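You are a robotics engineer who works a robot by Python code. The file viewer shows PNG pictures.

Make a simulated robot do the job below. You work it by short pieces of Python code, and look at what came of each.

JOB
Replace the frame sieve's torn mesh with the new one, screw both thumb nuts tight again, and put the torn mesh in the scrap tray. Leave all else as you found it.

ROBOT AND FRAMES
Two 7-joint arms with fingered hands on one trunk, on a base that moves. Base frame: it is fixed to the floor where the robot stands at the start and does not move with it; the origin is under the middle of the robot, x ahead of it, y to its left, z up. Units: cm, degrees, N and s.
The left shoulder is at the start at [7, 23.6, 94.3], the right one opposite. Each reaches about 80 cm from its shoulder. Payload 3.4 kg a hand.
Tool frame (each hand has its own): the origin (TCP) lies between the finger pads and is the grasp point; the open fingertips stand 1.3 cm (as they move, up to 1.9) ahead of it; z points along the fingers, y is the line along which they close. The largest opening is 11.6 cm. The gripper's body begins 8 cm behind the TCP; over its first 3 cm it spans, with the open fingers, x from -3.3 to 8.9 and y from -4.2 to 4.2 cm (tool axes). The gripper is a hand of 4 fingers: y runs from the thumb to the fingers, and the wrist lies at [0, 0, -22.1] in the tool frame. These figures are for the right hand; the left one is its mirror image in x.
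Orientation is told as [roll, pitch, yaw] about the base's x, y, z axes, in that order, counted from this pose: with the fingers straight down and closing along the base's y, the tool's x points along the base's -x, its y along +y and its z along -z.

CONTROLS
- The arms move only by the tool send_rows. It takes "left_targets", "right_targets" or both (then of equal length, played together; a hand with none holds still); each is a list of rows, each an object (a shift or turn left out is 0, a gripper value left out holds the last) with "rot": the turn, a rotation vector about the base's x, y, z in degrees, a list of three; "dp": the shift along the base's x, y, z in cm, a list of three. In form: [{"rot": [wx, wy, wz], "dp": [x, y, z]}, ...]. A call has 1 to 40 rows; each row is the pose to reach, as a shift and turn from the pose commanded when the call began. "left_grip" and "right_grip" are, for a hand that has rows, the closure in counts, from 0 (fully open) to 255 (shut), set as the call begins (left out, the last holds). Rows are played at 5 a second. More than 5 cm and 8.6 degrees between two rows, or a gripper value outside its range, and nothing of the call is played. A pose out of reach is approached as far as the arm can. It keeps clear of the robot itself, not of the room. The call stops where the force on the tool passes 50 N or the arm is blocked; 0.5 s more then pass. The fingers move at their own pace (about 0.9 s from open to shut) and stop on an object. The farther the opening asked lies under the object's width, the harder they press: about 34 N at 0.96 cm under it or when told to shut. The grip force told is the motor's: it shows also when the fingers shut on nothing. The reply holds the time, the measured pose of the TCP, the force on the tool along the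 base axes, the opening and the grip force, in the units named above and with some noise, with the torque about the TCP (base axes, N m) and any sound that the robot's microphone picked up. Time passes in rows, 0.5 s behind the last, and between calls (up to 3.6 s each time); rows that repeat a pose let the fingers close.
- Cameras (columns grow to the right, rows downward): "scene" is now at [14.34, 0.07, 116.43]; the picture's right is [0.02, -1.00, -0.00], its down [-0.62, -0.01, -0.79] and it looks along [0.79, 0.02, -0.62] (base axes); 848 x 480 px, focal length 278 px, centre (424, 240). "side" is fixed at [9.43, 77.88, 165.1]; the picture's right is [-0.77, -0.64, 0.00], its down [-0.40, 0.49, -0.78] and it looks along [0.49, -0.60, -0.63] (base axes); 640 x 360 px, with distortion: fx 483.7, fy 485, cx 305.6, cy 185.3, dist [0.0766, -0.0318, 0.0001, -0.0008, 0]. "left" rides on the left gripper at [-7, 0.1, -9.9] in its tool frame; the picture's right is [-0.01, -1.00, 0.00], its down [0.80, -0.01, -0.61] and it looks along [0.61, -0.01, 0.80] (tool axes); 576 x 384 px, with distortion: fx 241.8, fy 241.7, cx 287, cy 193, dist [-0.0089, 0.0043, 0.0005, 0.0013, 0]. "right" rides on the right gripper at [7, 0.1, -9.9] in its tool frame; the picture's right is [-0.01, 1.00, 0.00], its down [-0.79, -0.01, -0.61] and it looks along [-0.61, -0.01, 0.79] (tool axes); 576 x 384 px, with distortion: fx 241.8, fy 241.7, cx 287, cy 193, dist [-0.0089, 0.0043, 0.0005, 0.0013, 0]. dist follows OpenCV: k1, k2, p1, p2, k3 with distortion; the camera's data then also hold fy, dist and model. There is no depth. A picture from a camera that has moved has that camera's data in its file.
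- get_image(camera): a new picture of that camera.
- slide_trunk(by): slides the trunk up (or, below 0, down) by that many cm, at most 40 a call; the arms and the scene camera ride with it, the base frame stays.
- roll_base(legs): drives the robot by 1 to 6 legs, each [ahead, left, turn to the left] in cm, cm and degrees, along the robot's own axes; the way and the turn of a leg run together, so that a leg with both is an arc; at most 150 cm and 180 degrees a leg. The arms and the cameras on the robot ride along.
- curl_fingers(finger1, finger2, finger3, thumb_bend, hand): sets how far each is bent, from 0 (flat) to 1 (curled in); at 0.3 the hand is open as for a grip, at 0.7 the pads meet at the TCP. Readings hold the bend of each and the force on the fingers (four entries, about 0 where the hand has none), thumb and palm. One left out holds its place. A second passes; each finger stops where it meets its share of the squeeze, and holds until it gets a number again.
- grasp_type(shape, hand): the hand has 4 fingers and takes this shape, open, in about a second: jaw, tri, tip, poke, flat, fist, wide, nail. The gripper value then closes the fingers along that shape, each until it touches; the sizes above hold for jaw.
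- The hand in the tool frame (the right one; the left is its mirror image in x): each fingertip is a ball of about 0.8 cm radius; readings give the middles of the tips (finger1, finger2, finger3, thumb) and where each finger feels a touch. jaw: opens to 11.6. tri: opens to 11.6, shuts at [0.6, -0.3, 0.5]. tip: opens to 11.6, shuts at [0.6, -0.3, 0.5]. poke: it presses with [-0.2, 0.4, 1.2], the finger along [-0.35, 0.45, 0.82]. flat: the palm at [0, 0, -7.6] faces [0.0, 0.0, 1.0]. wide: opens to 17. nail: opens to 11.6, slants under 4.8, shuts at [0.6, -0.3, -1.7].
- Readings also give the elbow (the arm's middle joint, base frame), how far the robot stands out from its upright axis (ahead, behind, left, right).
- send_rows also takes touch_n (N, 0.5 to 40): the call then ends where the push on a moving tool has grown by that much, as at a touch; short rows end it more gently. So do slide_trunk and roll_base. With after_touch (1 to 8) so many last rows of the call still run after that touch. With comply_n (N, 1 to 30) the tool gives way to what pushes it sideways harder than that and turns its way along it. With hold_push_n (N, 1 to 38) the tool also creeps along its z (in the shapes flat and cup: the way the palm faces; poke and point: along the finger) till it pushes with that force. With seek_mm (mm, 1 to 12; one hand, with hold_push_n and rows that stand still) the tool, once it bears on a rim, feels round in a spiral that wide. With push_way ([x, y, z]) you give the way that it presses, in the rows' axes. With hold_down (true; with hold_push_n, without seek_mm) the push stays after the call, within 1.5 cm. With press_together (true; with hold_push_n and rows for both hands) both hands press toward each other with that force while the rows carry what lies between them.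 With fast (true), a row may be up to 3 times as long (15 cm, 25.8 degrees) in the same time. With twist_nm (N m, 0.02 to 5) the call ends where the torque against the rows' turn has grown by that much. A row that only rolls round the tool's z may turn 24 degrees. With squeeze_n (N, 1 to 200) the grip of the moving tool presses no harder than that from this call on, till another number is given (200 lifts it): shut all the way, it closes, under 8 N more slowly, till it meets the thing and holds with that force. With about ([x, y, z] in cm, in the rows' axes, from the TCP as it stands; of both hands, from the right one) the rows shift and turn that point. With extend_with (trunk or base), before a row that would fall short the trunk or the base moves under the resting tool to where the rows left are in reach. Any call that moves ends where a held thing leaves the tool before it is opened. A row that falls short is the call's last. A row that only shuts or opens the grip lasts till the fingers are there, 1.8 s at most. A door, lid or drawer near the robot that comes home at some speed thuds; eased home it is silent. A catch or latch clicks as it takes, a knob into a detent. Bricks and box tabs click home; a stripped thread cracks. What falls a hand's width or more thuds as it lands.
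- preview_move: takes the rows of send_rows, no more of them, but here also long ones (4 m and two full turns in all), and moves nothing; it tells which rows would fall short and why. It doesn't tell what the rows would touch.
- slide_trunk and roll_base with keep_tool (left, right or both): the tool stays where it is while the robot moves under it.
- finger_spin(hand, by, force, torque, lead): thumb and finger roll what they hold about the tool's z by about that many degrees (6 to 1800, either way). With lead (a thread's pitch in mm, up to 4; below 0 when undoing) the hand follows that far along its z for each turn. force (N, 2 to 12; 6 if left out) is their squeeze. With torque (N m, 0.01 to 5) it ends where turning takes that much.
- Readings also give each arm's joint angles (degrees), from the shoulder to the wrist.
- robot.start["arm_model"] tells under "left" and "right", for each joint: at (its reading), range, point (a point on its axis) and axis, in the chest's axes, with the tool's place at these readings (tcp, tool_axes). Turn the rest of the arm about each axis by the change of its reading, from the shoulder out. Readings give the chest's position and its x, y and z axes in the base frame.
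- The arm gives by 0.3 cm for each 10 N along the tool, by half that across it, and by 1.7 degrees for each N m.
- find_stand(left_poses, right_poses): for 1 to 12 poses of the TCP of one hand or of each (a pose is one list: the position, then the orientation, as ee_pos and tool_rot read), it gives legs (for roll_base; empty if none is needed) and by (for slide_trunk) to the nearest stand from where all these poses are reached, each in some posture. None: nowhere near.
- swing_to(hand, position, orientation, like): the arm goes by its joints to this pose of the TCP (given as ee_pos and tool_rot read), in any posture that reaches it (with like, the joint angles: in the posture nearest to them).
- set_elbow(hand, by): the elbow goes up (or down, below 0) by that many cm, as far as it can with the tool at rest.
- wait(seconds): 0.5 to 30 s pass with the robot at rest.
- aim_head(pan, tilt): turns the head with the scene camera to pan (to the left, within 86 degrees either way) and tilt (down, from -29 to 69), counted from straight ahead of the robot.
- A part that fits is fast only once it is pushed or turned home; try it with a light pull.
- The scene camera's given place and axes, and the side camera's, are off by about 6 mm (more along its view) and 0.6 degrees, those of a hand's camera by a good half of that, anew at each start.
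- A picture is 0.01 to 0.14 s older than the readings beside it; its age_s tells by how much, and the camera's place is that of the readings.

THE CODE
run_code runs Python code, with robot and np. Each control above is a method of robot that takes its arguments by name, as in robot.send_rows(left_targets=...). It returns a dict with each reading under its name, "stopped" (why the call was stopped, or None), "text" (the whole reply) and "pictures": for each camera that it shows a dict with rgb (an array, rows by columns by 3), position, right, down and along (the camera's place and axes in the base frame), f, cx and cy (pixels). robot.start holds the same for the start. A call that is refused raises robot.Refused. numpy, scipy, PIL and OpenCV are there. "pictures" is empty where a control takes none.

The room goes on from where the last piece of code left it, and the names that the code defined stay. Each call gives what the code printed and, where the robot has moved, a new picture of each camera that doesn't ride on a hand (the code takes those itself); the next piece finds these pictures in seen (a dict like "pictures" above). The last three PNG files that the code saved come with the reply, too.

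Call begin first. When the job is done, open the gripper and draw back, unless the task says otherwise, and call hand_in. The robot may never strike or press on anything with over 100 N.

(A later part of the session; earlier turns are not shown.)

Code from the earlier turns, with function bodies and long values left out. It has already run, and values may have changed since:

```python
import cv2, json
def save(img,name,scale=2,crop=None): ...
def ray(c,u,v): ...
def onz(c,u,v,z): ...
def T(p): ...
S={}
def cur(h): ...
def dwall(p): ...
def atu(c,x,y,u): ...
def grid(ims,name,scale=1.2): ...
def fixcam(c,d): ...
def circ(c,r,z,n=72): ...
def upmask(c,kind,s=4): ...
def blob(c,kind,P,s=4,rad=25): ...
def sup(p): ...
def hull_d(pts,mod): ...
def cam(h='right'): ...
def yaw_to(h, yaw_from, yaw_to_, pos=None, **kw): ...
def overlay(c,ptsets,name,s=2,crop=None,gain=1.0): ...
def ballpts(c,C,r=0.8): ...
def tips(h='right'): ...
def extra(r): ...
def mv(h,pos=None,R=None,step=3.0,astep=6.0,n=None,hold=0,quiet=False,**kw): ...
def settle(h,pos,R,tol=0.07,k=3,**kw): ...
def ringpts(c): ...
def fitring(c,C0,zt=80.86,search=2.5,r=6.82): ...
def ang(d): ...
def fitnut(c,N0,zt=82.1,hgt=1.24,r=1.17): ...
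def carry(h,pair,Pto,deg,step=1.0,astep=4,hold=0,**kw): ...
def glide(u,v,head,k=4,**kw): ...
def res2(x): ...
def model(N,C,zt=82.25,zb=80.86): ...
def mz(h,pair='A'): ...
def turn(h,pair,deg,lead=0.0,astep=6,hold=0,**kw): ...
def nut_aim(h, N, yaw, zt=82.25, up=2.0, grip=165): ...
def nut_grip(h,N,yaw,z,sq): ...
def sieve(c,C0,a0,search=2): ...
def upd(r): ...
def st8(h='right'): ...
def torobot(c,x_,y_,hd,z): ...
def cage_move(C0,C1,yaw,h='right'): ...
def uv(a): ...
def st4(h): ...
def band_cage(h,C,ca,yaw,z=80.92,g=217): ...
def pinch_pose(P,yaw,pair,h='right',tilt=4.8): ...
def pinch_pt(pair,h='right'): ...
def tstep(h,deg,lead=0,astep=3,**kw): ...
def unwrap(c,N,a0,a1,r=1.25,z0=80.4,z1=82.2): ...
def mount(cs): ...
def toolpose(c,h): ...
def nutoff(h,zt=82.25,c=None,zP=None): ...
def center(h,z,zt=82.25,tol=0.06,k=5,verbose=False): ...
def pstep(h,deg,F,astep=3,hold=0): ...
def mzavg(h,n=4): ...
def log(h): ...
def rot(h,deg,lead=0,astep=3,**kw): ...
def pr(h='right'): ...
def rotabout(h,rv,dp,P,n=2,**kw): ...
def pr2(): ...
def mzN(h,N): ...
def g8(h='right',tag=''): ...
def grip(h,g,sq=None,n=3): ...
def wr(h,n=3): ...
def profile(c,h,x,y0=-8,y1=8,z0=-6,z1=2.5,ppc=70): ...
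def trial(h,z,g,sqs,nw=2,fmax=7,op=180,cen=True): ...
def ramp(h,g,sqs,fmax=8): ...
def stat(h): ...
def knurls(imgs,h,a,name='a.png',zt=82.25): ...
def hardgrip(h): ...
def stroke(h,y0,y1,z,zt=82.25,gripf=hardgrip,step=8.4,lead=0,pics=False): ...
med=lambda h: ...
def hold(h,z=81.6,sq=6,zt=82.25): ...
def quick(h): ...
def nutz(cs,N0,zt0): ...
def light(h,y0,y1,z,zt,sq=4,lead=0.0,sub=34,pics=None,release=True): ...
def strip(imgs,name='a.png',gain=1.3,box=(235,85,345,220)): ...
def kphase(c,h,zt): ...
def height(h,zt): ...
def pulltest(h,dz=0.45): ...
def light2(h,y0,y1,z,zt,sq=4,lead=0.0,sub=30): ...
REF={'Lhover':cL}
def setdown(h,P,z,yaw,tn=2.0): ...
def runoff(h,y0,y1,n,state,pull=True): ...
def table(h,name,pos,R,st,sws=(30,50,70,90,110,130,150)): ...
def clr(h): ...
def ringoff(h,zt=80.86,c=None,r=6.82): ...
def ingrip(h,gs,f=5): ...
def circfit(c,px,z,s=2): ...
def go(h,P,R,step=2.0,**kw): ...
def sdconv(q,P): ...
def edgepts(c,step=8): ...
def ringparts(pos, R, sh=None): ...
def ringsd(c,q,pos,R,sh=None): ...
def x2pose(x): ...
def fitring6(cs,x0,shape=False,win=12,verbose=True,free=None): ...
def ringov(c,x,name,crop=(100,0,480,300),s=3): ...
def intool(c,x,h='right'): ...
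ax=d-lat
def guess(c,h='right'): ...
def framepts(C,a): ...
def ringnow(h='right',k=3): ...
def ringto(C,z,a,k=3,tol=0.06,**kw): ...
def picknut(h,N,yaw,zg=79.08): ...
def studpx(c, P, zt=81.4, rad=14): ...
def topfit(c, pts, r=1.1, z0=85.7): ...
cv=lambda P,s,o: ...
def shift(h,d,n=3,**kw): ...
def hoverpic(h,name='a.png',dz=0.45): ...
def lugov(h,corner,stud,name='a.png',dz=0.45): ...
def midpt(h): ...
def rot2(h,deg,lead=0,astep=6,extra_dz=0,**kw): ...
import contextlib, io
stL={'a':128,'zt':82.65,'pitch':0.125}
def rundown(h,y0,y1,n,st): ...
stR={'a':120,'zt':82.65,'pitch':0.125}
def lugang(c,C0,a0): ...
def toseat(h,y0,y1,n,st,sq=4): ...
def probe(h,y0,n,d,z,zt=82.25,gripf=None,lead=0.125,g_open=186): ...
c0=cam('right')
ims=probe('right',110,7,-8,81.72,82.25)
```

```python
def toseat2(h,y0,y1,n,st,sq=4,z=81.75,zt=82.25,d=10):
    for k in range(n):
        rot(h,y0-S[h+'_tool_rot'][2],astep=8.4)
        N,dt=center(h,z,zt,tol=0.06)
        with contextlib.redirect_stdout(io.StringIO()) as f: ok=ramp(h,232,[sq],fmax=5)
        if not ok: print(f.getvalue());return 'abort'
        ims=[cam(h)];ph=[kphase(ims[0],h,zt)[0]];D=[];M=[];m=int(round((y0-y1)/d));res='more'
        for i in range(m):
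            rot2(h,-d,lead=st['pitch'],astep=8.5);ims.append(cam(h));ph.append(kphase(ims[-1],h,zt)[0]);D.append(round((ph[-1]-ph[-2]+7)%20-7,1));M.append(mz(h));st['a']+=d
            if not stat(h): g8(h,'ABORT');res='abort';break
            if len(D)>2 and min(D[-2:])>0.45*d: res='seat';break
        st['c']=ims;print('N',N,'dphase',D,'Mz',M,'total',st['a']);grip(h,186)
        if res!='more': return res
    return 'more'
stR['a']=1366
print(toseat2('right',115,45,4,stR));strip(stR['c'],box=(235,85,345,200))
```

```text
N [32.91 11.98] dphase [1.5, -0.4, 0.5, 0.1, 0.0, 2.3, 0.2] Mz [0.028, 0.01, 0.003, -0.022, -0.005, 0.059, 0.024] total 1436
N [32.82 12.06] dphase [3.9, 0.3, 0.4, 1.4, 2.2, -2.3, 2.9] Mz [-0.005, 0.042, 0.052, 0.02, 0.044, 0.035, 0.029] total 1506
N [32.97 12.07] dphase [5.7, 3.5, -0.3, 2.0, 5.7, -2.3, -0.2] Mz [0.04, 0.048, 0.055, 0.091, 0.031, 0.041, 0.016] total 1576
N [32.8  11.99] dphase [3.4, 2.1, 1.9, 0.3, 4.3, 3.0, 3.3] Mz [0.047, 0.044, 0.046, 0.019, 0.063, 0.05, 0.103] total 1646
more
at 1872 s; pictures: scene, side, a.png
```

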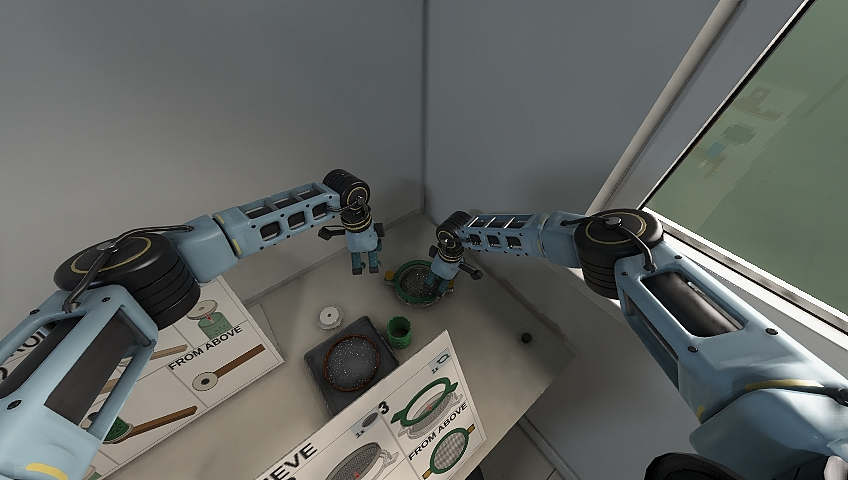

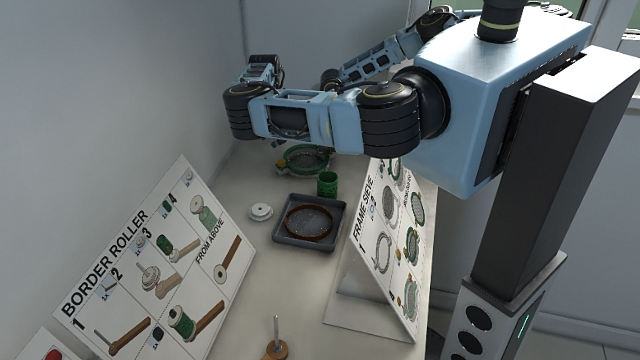

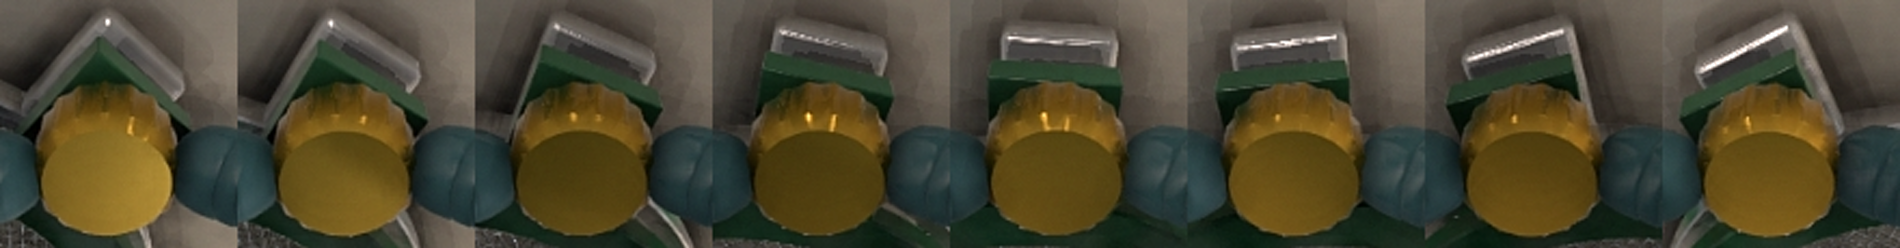

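```python
rot('right',78-S['right_tool_rot'][2],astep=8.4);NRc=nutoff('right',82.25)[0]
p,R=cur('right');mv('right',p+[0,0,3],R,step=1.0,quiet=True,touch_n=4)
p,R=pinch_pose([31.5,11,90],78,'A','right');mv('right',p,R,step=1.5,hold=1,quiet=True);clr('right')
cl=cam('left');C,NR_,NL_=sieve(cl,[38.3,18.4],53)
p,R=pinch_pose([*NL_,85],80,'A','left');mv('left',p,R,step=1.5,hold=1,quiet=True);print(nutoff('left',82.35))
cl=cam('left');save(np.clip(cl['rgb']*1.3,0,255).astype(np.uint8),'a.png',2);clr('left')
```

```text
right clear [3.8, 18.1] el [  4.6   5.4 123.7] tcp [32.81 12.64 88.49] chest 125.54
C [38.16 16.17] 38 NR [33.19 11.96] 0.73 NL [44.85 23.59] 0.79 (np.float64(16.472267248225), 44.9153883104085)
(array([44.78, 23.62]), array([-0.1 ,  0.03]), array([0.03, 0.1 ]))
   left clear [20.4, 10.6] el [ 33.   49.9 115.4] tcp [43.72 21.94 83.38] chest 125.4
at 1878 s; pictures: scene, side, a.png
```

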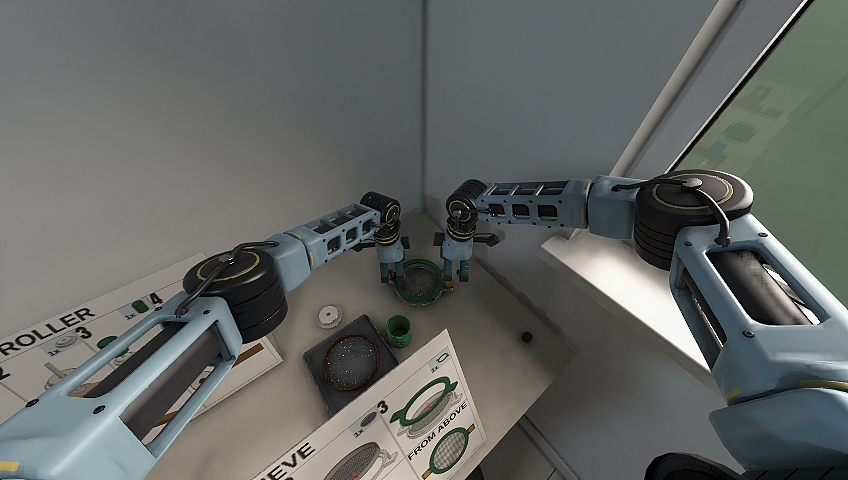

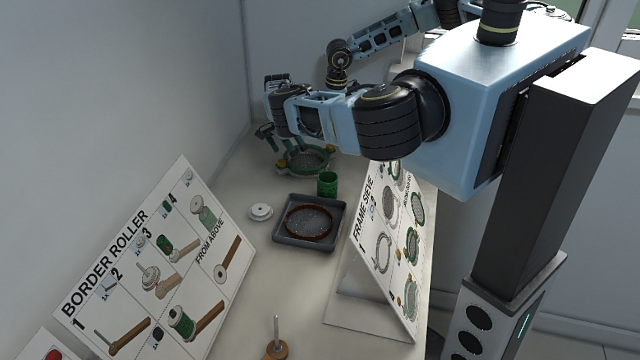

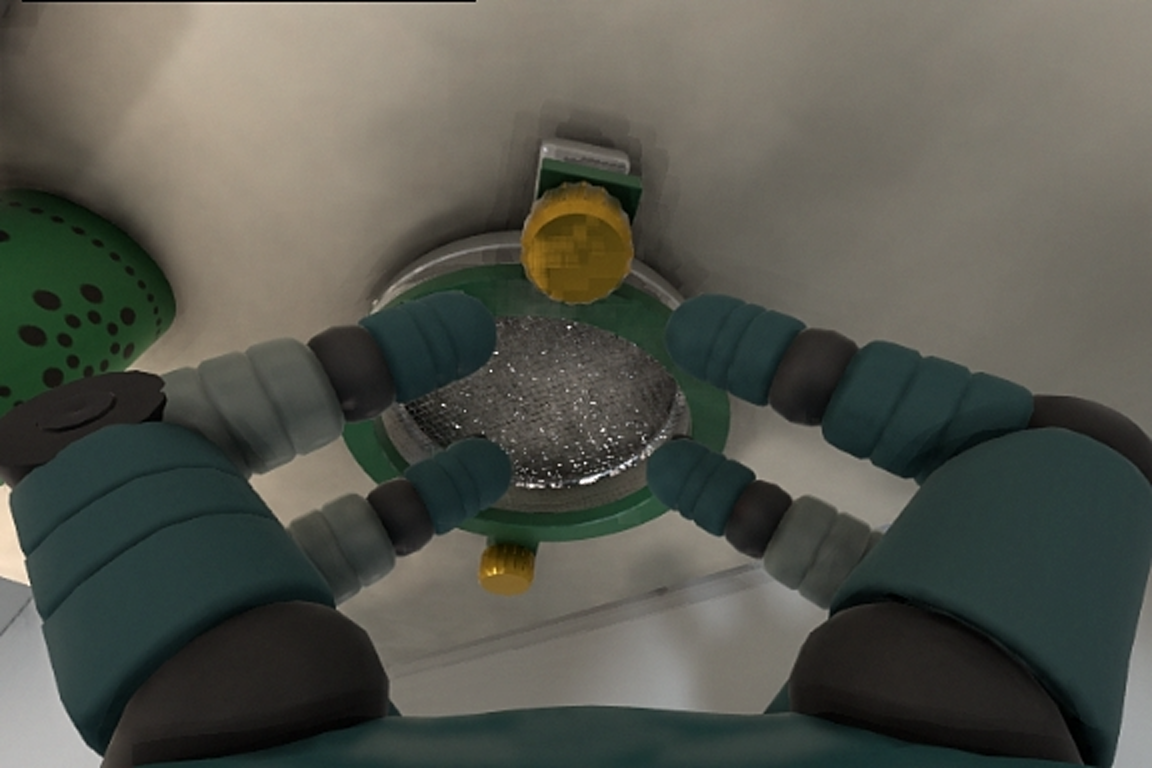

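```python
p,R=pinch_pose([44.78,23.62,83.2],80,'A','left');mv('left',p,R,step=0.8,quiet=True);print(center('left',83.2,82.35))
dz=81.9-pinch_pt('A','left')[2];r=upd(robot.send_rows(left_targets=[{'dp':[0,0,dz*(i+1)/5]} for i in range(5)],touch_n=2.5));extra(r)
print(toseat2('left',115,25,4,stL,z=81.88,zt=82.33,d=15));strip(stL['c'],box=(235,85,345,200))
```

```text
(array([44.78, 23.58]), array([-0.04, -0.04]))
N [44.8  23.81] dphase [5.3, 3.0, 4.8, 5.7, 8.4, 10.3] Mz [-0.042, 0.043, -0.008, 0.01, -0.007, -0.007] total 998
seat
at 1893 s; pictures: scene, side, a.png
```

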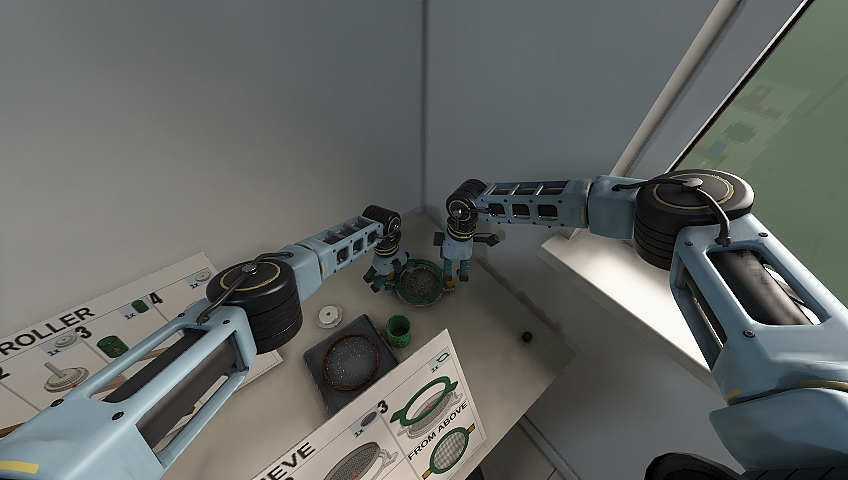

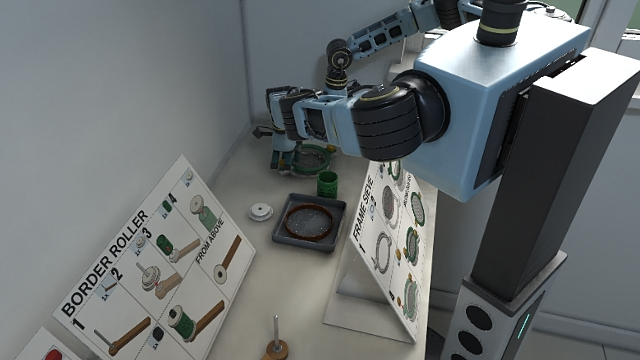

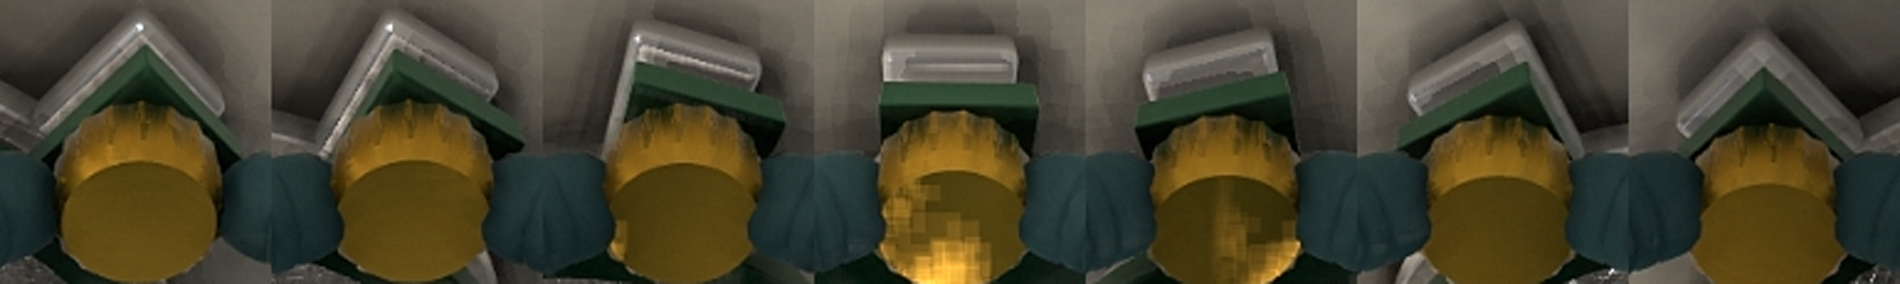

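```python
g8('left');c0=cam('left')
rot('left',105-S['left_tool_rot'][2],astep=8.4);c1=cam('left');print(nutz([c0,c1],[44.8,23.7],82.3))
ims=probe('left',105,8,-8.4,81.7,82.3);strip(ims,box=(235,85,345,200))
```

```text
z 81.73 yaw 25.3 y 2.42 -2.31 tz -1.64 -1.77 B y 2.30 rel [None, None] ff 0.0 0.2 gf 0.1 F [0.19, 0.45, 0.74] Mz -0.016 
[44.45 23.67 82.41]
(array([44.38, 23.65]), array([-0.06, -0.03]))
  sq4 z 81.56 yaw 104.6 y 1.90 -1.83 tz -1.80 -1.82 B y 1.58 rel [[0.48, -0.25, 1.0], [-0.24, 0.11, 0.9]] ff 2.7 2.6 gf 3.3 F [-0.52, 0.19, 1.24] Mz -0.065 
dph 7.0 z 81.60 yaw 96.4 y 1.78 -1.77 tz -1.82 -1.75 B y 1.52 rel [[0.13, -0.4, 0.29], [-0.06, 0.34, 0.15]] ff 2.4 2.5 gf 4.3 F [-0.1, -0.3, 0.1] Mz 0.027 
dph 0.9 z 81.56 yaw 87.9 y 1.78 -1.73 tz -1.82 -1.77 B y 1.46 rel [[-0.06, -0.49, 0.04], [0.12, 0.57, -0.04]] ff 2.6 3.7 gf 3.6 F [0.8, 0.3, 0.1] Mz 0.046 
dph 3.8 z 81.47 yaw 79.4 y 1.56 -1.53 tz -1.78 -1.79 B y 1.31 rel [[-0.07, -0.28, 0.03], [-0.1, 0.26, 0.07]] ff 2.8 3.1 gf 3.9 F [0.6, 0.4, 1.2] Mz 0.031 
ABORT
at 1904 s; pictures: scene, side, a.png
```

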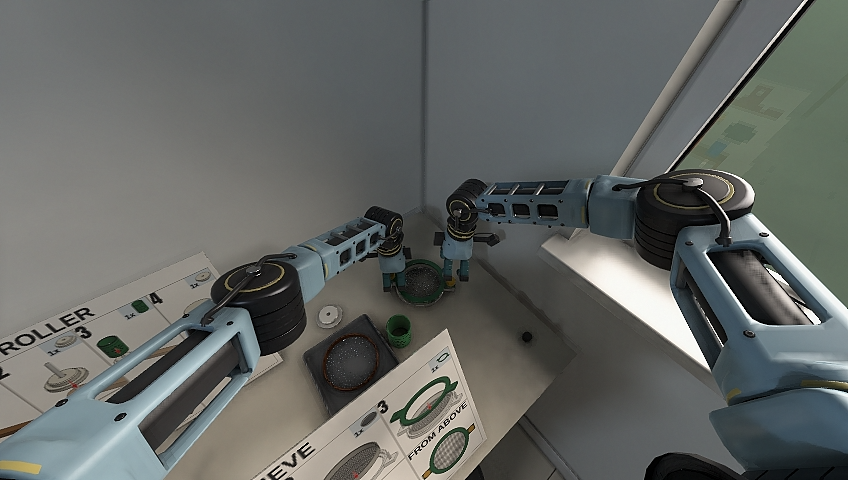

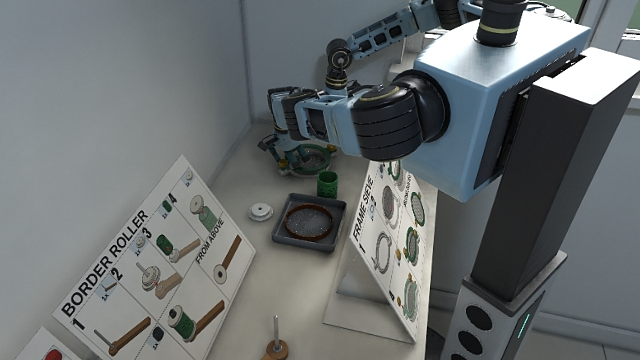

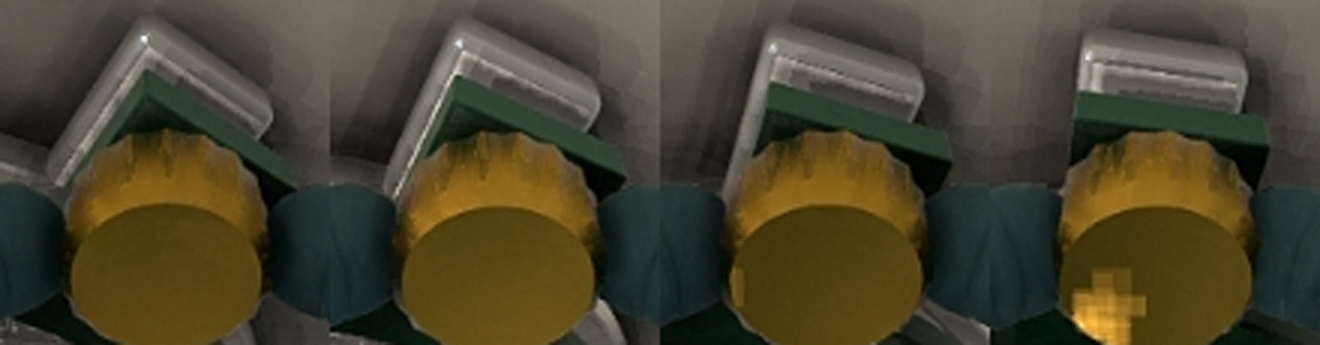

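```python
rot('left',70-S['left_tool_rot'][2],astep=8.4);g8('left')
p,R=cur('left');mv('left',p+[0,0,2.5],R,step=0.8,quiet=True,touch_n=4)
p,R=pinch_pose([50,29,84.5],70,'A','left');mv('left',p,R,step=1.5,hold=1,quiet=True,left_grip=60);clr('left')
cl=cam('left');cr=cam('right');C,NR_,NL_=sieve(cr,[38.7,17.8],45)
for c_ in(cl,cr): x=fitring6([c_],[38.7,17.8,80.86,0,0,45])
x=fitring6([cl,cr],[38.7,17.8,80.86,0,0,45])
save(np.clip(cl['rgb']*1.4,0,255).astype(np.uint8),'a.png',5,crop=(180,130,400,330));save(np.clip(cr['rgb']*1.4,0,255).astype(np.uint8),'b.png',5,crop=(160,80,380,280))
```

```text
z 81.50 yaw 70.1 y 2.45 -2.44 tz -1.74 -1.86 B y 2.33 rel [None, None] ff 0.0 0.0 gf 0.3 F [0.7, 0.1, -0.5] Mz 0.013 
   left clear [25.6, 11.3] el [ 36.1  54.1 115.5] tcp [48.4  27.42 82.85] chest 125.4
C [38.47 17.57] 72 NR [32.69 11.67] 0.59 NL [44.2  23.54] 0.79 (np.float64(16.529769933345854), 45.90068395256675)
fit [38.67 17.43 80.97 -0.02 -0.21 46.64] n 264 rms 0.63
fit [38.49 17.59 80.78  2.15 -1.58 46.19] n 210 rms 0.76
fit [38.47 17.42 80.95 -0.11 -0.99 45.6 ] n 439 rms 1.03
at 1909 s; pictures: scene, side, a.png, b.png
```

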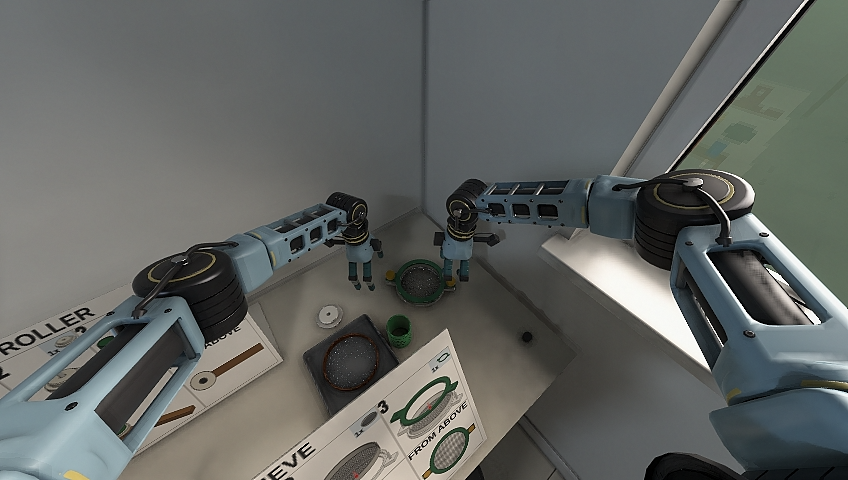

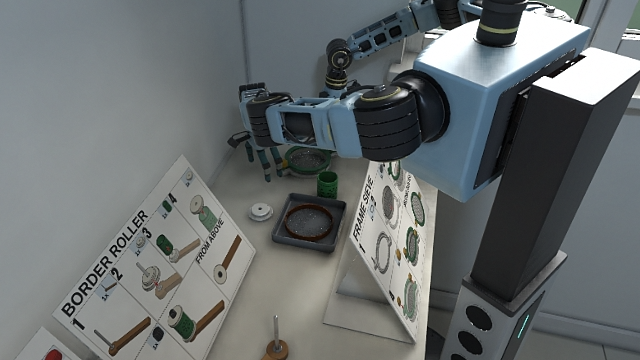

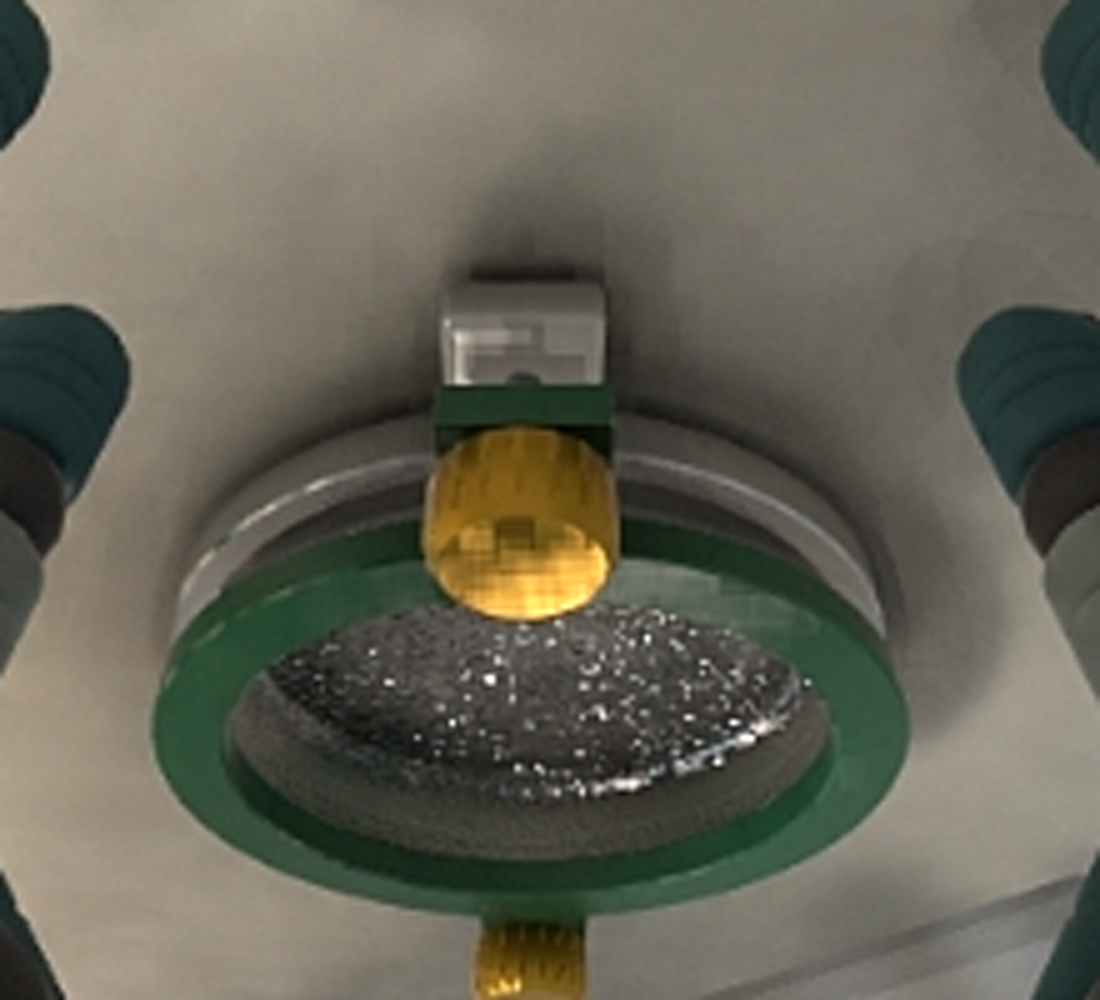

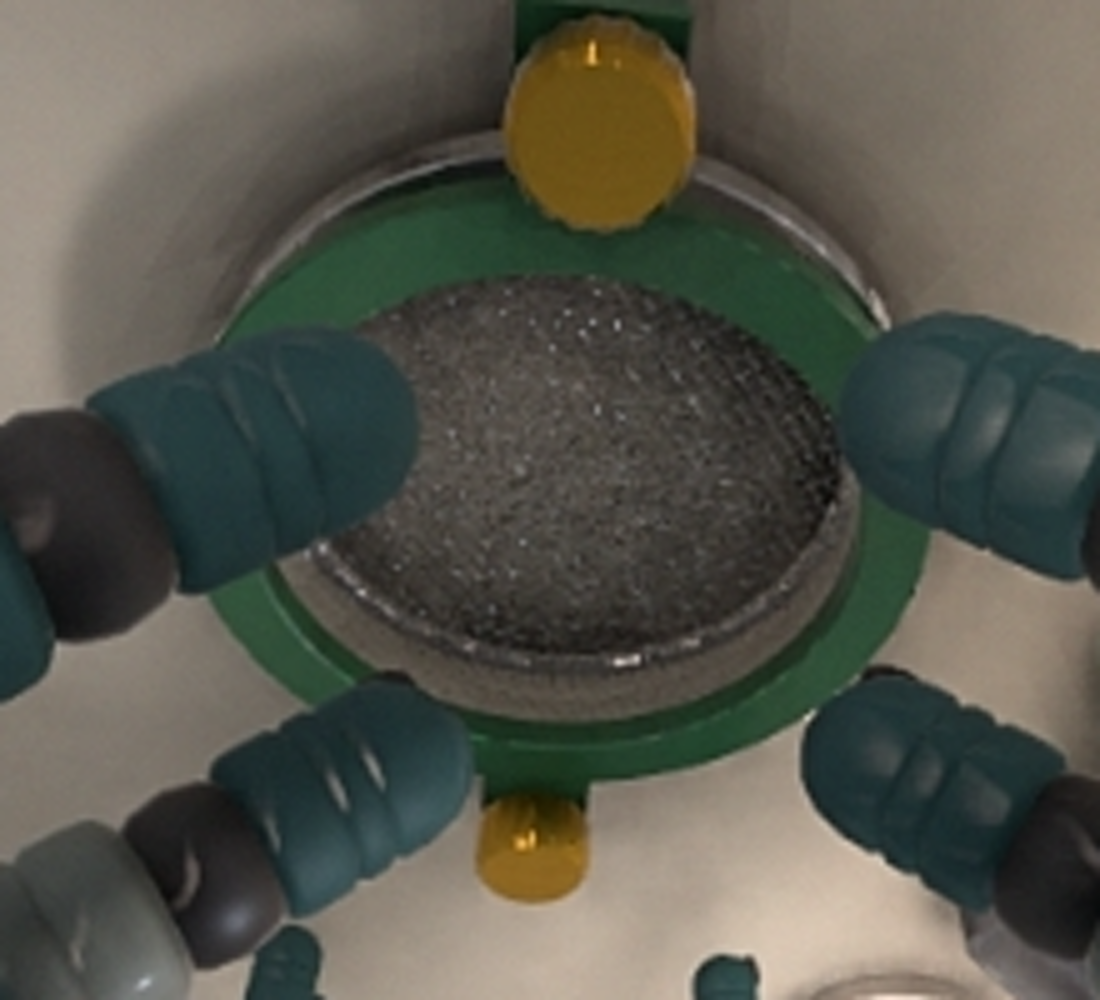

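```python
def prof(c,u0,u1,v0,v1):
    a=c['rgb'][v0:v1,u0:u1].astype(float).mean(1);return a
def zon(c,px,P0):
    o,d=ray(c,*px);t=np.linalg.norm(P0[:2]-o[:2])/np.linalg.norm(d[:2]);return o[2]+t*d[2]
c_old=REF['ring_back'][1]
for c_,s,o,pts in((c_old,8,[235,140],[(585,118),(585,147),(600,186),(600,216)]),(cl,5,[180,130],[(525,283),(525,315),(525,387),(525,425)])):
    px=cv(pts,s,o);P0=onz(c_,*px[0],78.1);print(T(P0),[round(zon(c_,q_,P0),2) for q_ in px])
import matplotlib;matplotlib.use('Agg');import matplotlib.pyplot as plt
fig,ax=plt.subplots(2,1,figsize=(12,8))
for a_,(c_,u0,u1,v0,v1) in zip(ax,((c_old,303,315,148,175),(cl,270,275,180,222))):
    p_=prof(c_,u0,u1,v0,v1)
    for j,col in enumerate('rgb'): a_.plot(np.arange(v0,v1),p_[:,j],col+'.-')
    a_.grid()
plt.savefig('a.png')
```

```text
[44.52 25.67 78.1 ] [np.float64(78.1), np.float64(78.88), np.float64(79.94), np.float64(80.67)]
[45.17 24.3  78.1 ] [np.float64(78.1), np.float64(78.81), np.float64(80.28), np.float64(80.98)]
Traceback (most recent call last):
  File "code199", line 8, in <module>
    import matplotlib;matplotlib.use('Agg');import matplotlib.pyplot as plt
    ^^^^^^^^^^^^^^^^^
ModuleNotFoundError: No module named 'matplotlib'
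at 1909 s; pictures: none, as the robot has not moved
```

```python
def approach(h,N,yaw,z,zt=82.25):
    grip(h,186,200,n=2)
    p,R=pinch_pose([*N,84.5],yaw,'A',h);mv(h,p,R,step=1.5,astep=7,quiet=True,touch_n=5);assert not S['stopped']
    N,dt=center(h,83.3,zt,tol=0.08)
    dz=z-pinch_pt('A',h)[2];r=upd(robot.send_rows(**{h+'_targets':[{'dp':[0,0,dz*(i+1)/6]} for i in range(6)]},touch_n=2.5));extra(r)
    return N
def turn(h,y0,y1,st,sq=4,z=81.75,zt=82.25,d=10,gripf=None,verbose=False):
    rot(h,y0-S[h+'_tool_rot'][2],astep=8.4)
    N,dt=center(h,z,zt,tol=0.06)
    with contextlib.redirect_stdout(io.StringIO()) as f: ok=gripf(h) if gripf else ramp(h,232 if sq<7 else 238,[4,sq] if sq>5 else [sq],fmax=5)
    if not ok: print(f.getvalue());return 'abort',[],[]
    ims=[cam(h)];ph=[kphase(ims[0],h,zt)[0]];D=[];M=[];m=int(round(abs(y0-y1)/d));res='ok';s=np.sign(y1-y0);Y=[]
    for i in range(m):
        rot2(h,s*d,lead=0.125,astep=8.5);ims.append(cam(h));ph.append(kphase(ims[-1],h,zt)[0]);D.append(round((-s*(ph[-1]-ph[-2])+6)%20-6,1));M.append(mz(h))
        ft=S[h+'_fingertips'];Y.append(round((ft[0][1]-ft[3][1])/2,2))
        if verbose: g8(h,'slip %.1f'%D[-1])
        if not stat(h): g8(h,'ABORT');res='abort';break
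    st['a']+=-s*(d*len(D)-sum(D));st['c']=ims;grip(h,186)
    print(h,'N',N,'z %.2f'%pinch_pt('A',h)[2],'slip',D,'Mz',M,'y',Y[0],Y[-1],'net',round(st['a']));return res,D,M
print(approach('right',[32.7,11.67],60,81.75))
stR['a']=0
for k in range(2):
    res,D,M=turn('right',38,108,stR,sq=6)
    if res!='ok': break
strip(stR['c'],box=(235,85,345,200));clr('right')
c2=cam('left');save(np.clip(c2['rgb']*1.4,0,255).astype(np.uint8),'b.png',5,crop=(180,130,400,330))
```

```text
[32.76 11.83]
right N [32.52 11.72] z 81.75 slip [np.float64(3.1), np.float64(-5.9), np.float64(10.2), np.float64(-1.2), np.float64(10.3), np.float64(-0.5), np.float64(0.2)] Mz [-0.005, -0.056, -0.024, -0.107, -0.061, -0.083, -0.033] y 1.81 1.77 net -54
right N [32.66 11.75] z 81.74 slip [np.float64(2.8), np.float64(1.9), np.float64(-0.1), np.float64(-2.2), np.float64(5.3), np.float64(2.0), np.float64(-0.6)] Mz [-0.033, -0.076, -0.027, -0.03, -0.071, -0.039, -0.004] y 1.84 1.84 net -115
   right clear [4.6, 14.5] el [  6.6   8.3 117.9] tcp [32.76 13.78 80.16] chest 125.42
at 1939 s; pictures: scene, side, a.png, b.png
```

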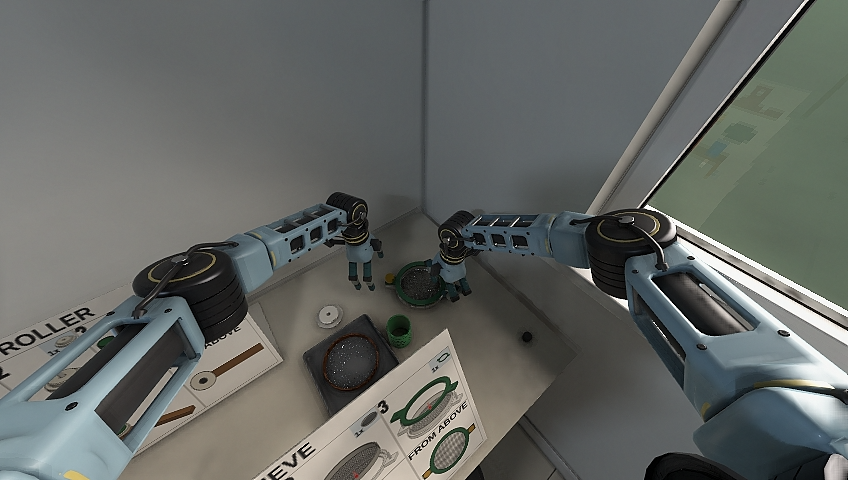

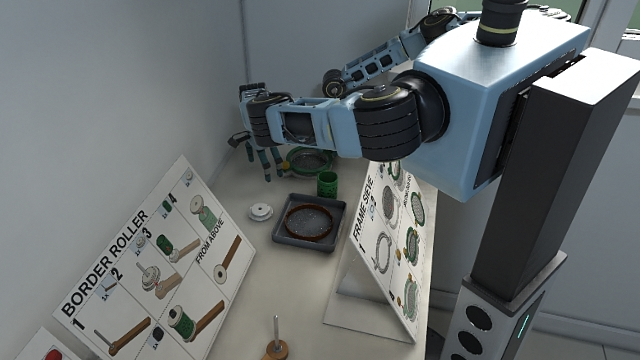

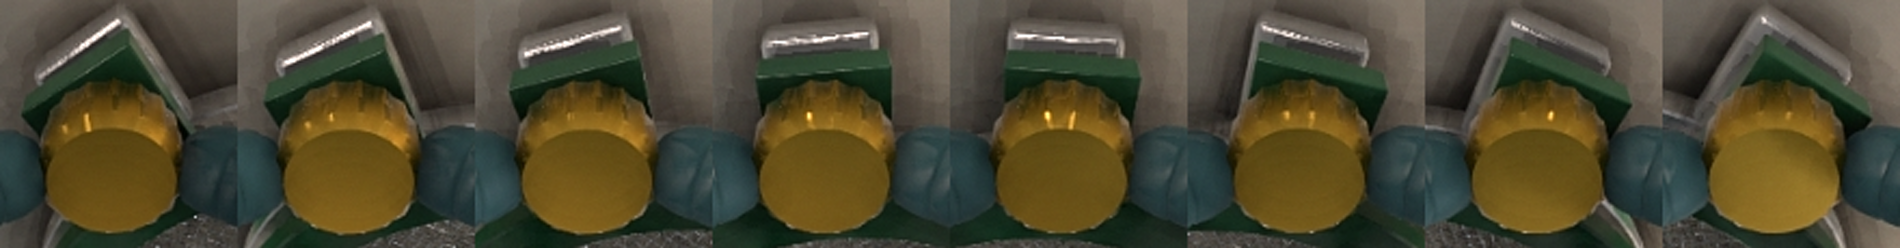

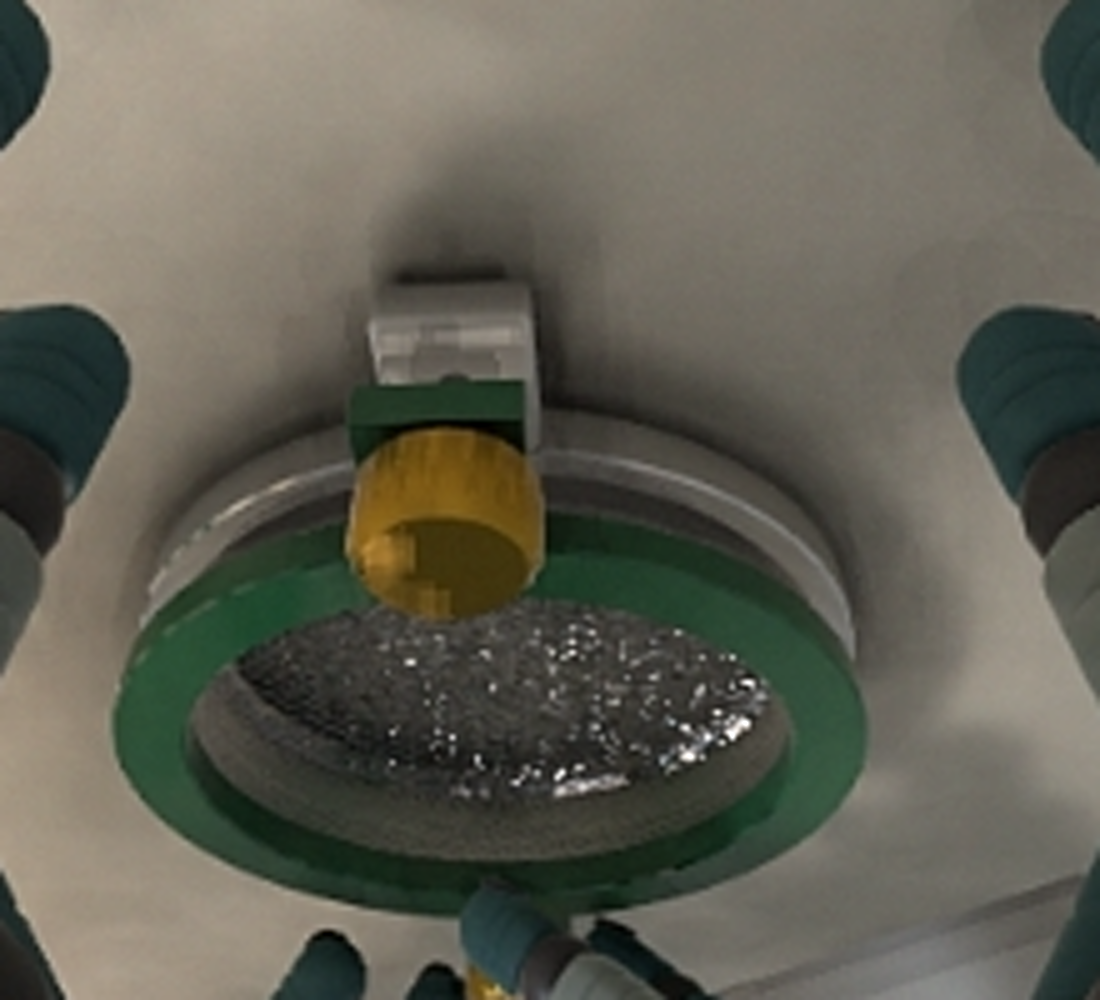

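```python
def lugedge(c,name=None):
    # vertical profile through the left lug's end, in the parked left camera
    m=upmask(c,'nut');ys,xs=np.nonzero(m[:4*270]);uc=xs[ys<ys.min()+60].mean()/4;vn=ys.min()/4
    col=cv2.resize(np.ascontiguousarray(c['rgb'][178:225,int(uc)-14:int(uc)+15]),None,fx=8,fy=8,interpolation=cv2.INTER_CUBIC)
    g=upmask(c,'ring')[4*178:4*225,int(uc*4)-30:int(uc*4)+30].mean(1);vg=178+np.argmax(g>0.5)/4
    print('   left nut bottom v %.2f lug bottom v %.2f diff %.2f'%(vn,vg,vn-vg));return col
cols=[lugedge(cl),lugedge(c2)]
for k in range(2):
    res,D,M=turn('right',42,112,stR,sq=5);cols.append(lugedge(cam('left')))
    if res!='ok': break
save(np.clip(np.hstack(cols)*1.5,0,255).astype(np.uint8),'a.png',2)
```

```text
Traceback (most recent call last):
  File "code201", line 7, in <module>
    cols=[lugedge(cl),lugedge(c2)]
          ~~~~~~~^^^^
  File "code201", line 4, in lugedge
    col=cv2.resize(np.ascontiguousarray(c['rgb'][178:225,int(uc)-14:int(uc)+15]),None,fx=8,fy=8,interpolation=cv2.INTER_CUBIC)
cv2.error: OpenCV(4.12.0) /io/opencv/modules/imgproc/src/resize.cpp:4208: error: (-215:Assertion failed) !ssize.empty() in function 'resize'
at 1939 s; pictures: none, as the robot has not moved
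```

```python
def lugedge(c):
    m=upmask(c,'nut');m[:4*200]=0;m[4*260:]=0;m[:,:4*215]=0;m[:,4*350:]=0;m=cv2.morphologyEx(m,cv2.MORPH_OPEN,np.ones((9,9),np.uint8));ys,xs=np.nonzero(m);uc=xs.mean()/4;vn=np.sort(ys)[100]/4
    col=cv2.resize(np.ascontiguousarray(c['rgb'][178:225,int(uc)-14:int(uc)+15]),None,fx=8,fy=8,interpolation=cv2.INTER_CUBIC)
    g=upmask(c,'ring')[4*178:4*225,int(uc*4)-30:int(uc*4)+30].mean(1);vg=178+np.argmax(g>0.5)/4
    print('   left nut bottom v %.2f lug bottom v %.2f diff %.2f'%(vn,vg,vn-vg));return col
cols=[lugedge(cl),lugedge(c2)]
for k in range(2):
    res,D,M=turn('right',42,112,stR,sq=5);cols.append(lugedge(cam('left')))
    if res!='ok': break
save(np.clip(np.hstack(cols)*1.5,0,255).astype(np.uint8),'a.png',2)
```

```text
left nut bottom v 215.75 lug bottom v 207.25 diff 8.50
   left nut bottom v 216.00 lug bottom v 206.50 diff 9.50
right N [32.43 11.79] z 81.85 slip [np.float64(0.6), np.float64(4.6), np.float64(3.4), np.float64(-0.4), np.float64(3.5), np.float64(0.4), np.float64(-0.5)] Mz [-0.075, -0.071, -0.073, -0.031, -0.081, -0.025, -0.043] y 1.89 1.72 net -173
   left nut bottom v 216.00 lug bottom v 206.00 diff 10.00
right N [32.5  11.87] z 81.69 slip [np.float64(1.5), np.float64(5.1), np.float64(-5.8), np.float64(3.3), np.float64(2.6), np.float64(-0.1), np.float64(5.3)] Mz [-0.031, -0.038, -0.019, -0.054, -0.028, -0.025, -0.004] y 1.9 1.77 net -231
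   left nut bottom v 216.00 lug bottom v 206.25 diff 9.75
at 1963 s; pictures: scene, side, a.png
```

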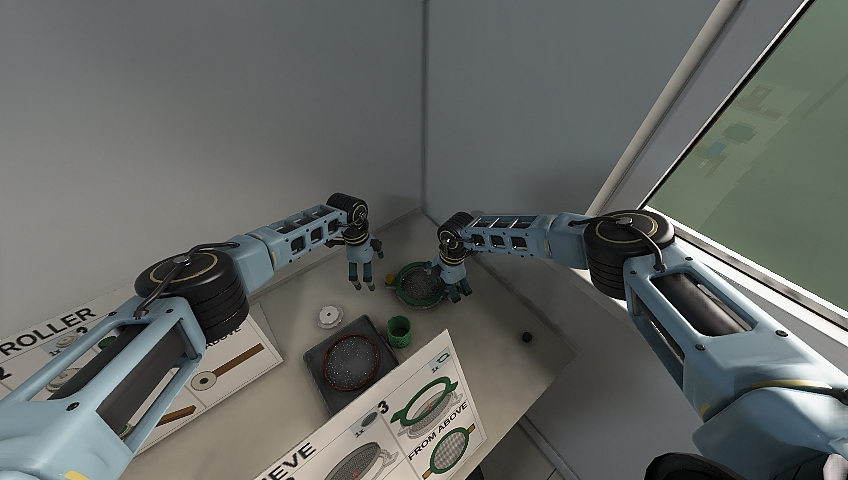

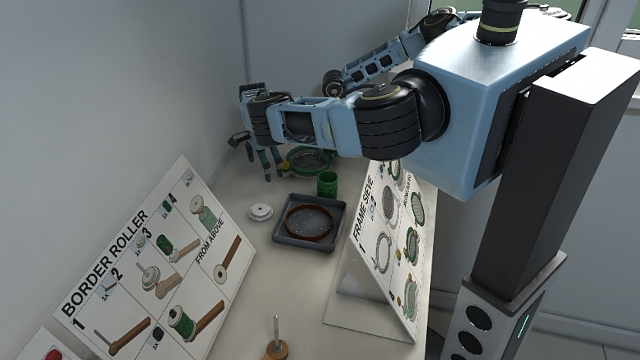

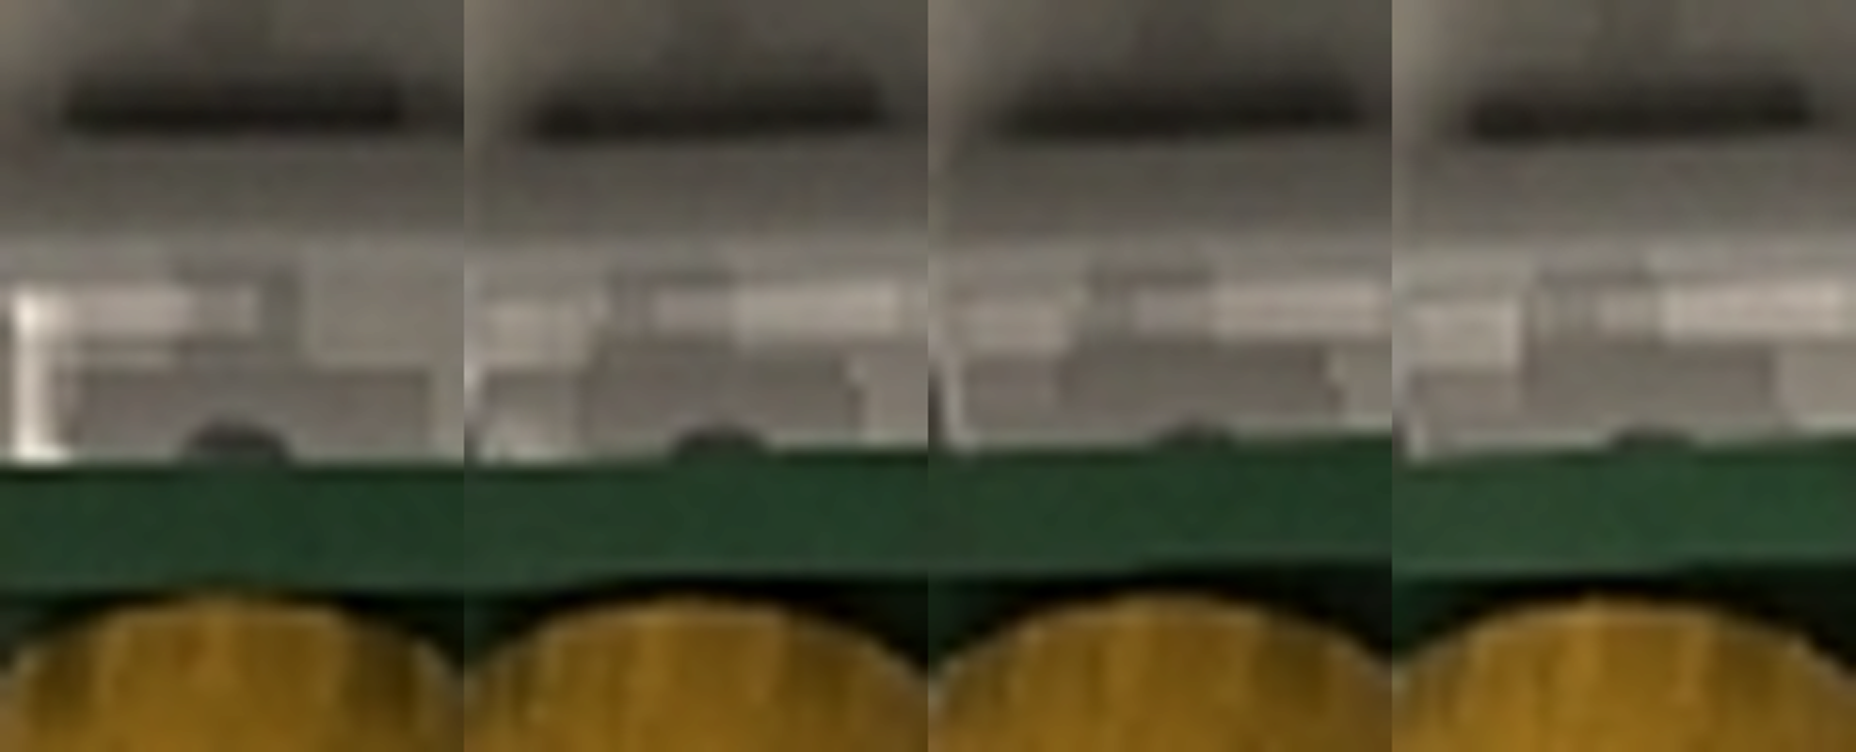

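```python
def liftoff(h,P,yaw,dz=3):
    grip(h,186,n=2);p,R=cur(h);mv(h,p+[0,0,dz],R,step=1.0,quiet=True,touch_n=4)
    if P is not None:
        p,R=pinch_pose(P,yaw,'A',h);mv(h,p,R,step=1.5,astep=7,quiet=True)
    clr(h)
rot('right',75-S['right_tool_rot'][2],astep=8.4)
liftoff('right',[32,11,88],75)
C,NR_,NL_=sieve(cam('left'),[38,18],50)
grip('left',186,n=4)
print(approach('left',NL_,80,81.85,82.35));aL=ang(NL_-NR_)+25
stL['a']=0
for k in range(3):
    res,D,M=turn('left',aL+35,aL-35,stL,sq=4,z=81.83,zt=82.35)
    if res!='ok' or sum(D[-3:])>12: break
strip(stL['c'],box=(235,85,345,200))
```

```text
right clear [4.1, 17.2] el [  5.1   5.9 122.2] tcp [33.2  12.46 86.37] chest 125.47
C [38.   17.66] 64 NR [32.43 11.21] 0.43 NL [43.56 24.21] 0.71 (np.float64(17.115147922810973), 49.43109718251626)
[43.54 24.42]
left N [43.54 24.38] z 81.98 slip [np.float64(1.7), np.float64(0.1), np.float64(0.2), np.float64(5.6), np.float64(3.4), np.float64(-1.4), np.float64(1.1)] Mz [0.03, 0.006, 0.016, 0.027, 0.055, 0.027, 0.028] y 1.88 1.86 net 59
left N [43.75 24.45] z 81.75 slip [np.float64(3.1), np.float64(0.3), np.float64(2.8), np.float64(1.9), np.float64(0.7), np.float64(0.9), np.float64(1.4)] Mz [0.033, 0.012, 0.047, 0.01, 0.032, 0.021, 0.03] y 1.92 1.92 net 118
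left N [43.64 24.41] z 81.79 slip [np.float64(7.6), np.float64(-2.2), np.float64(1.2), np.float64(0.9), np.float64(-0.5), np.float64(0.2), np.float64(-0.5)] Mz [0.026, 0.04, 0.028, 0.017, 0.013, 0.025, 0.008] y 1.84 1.67 net 182
at 2011 s; pictures: scene, side, a.png
```

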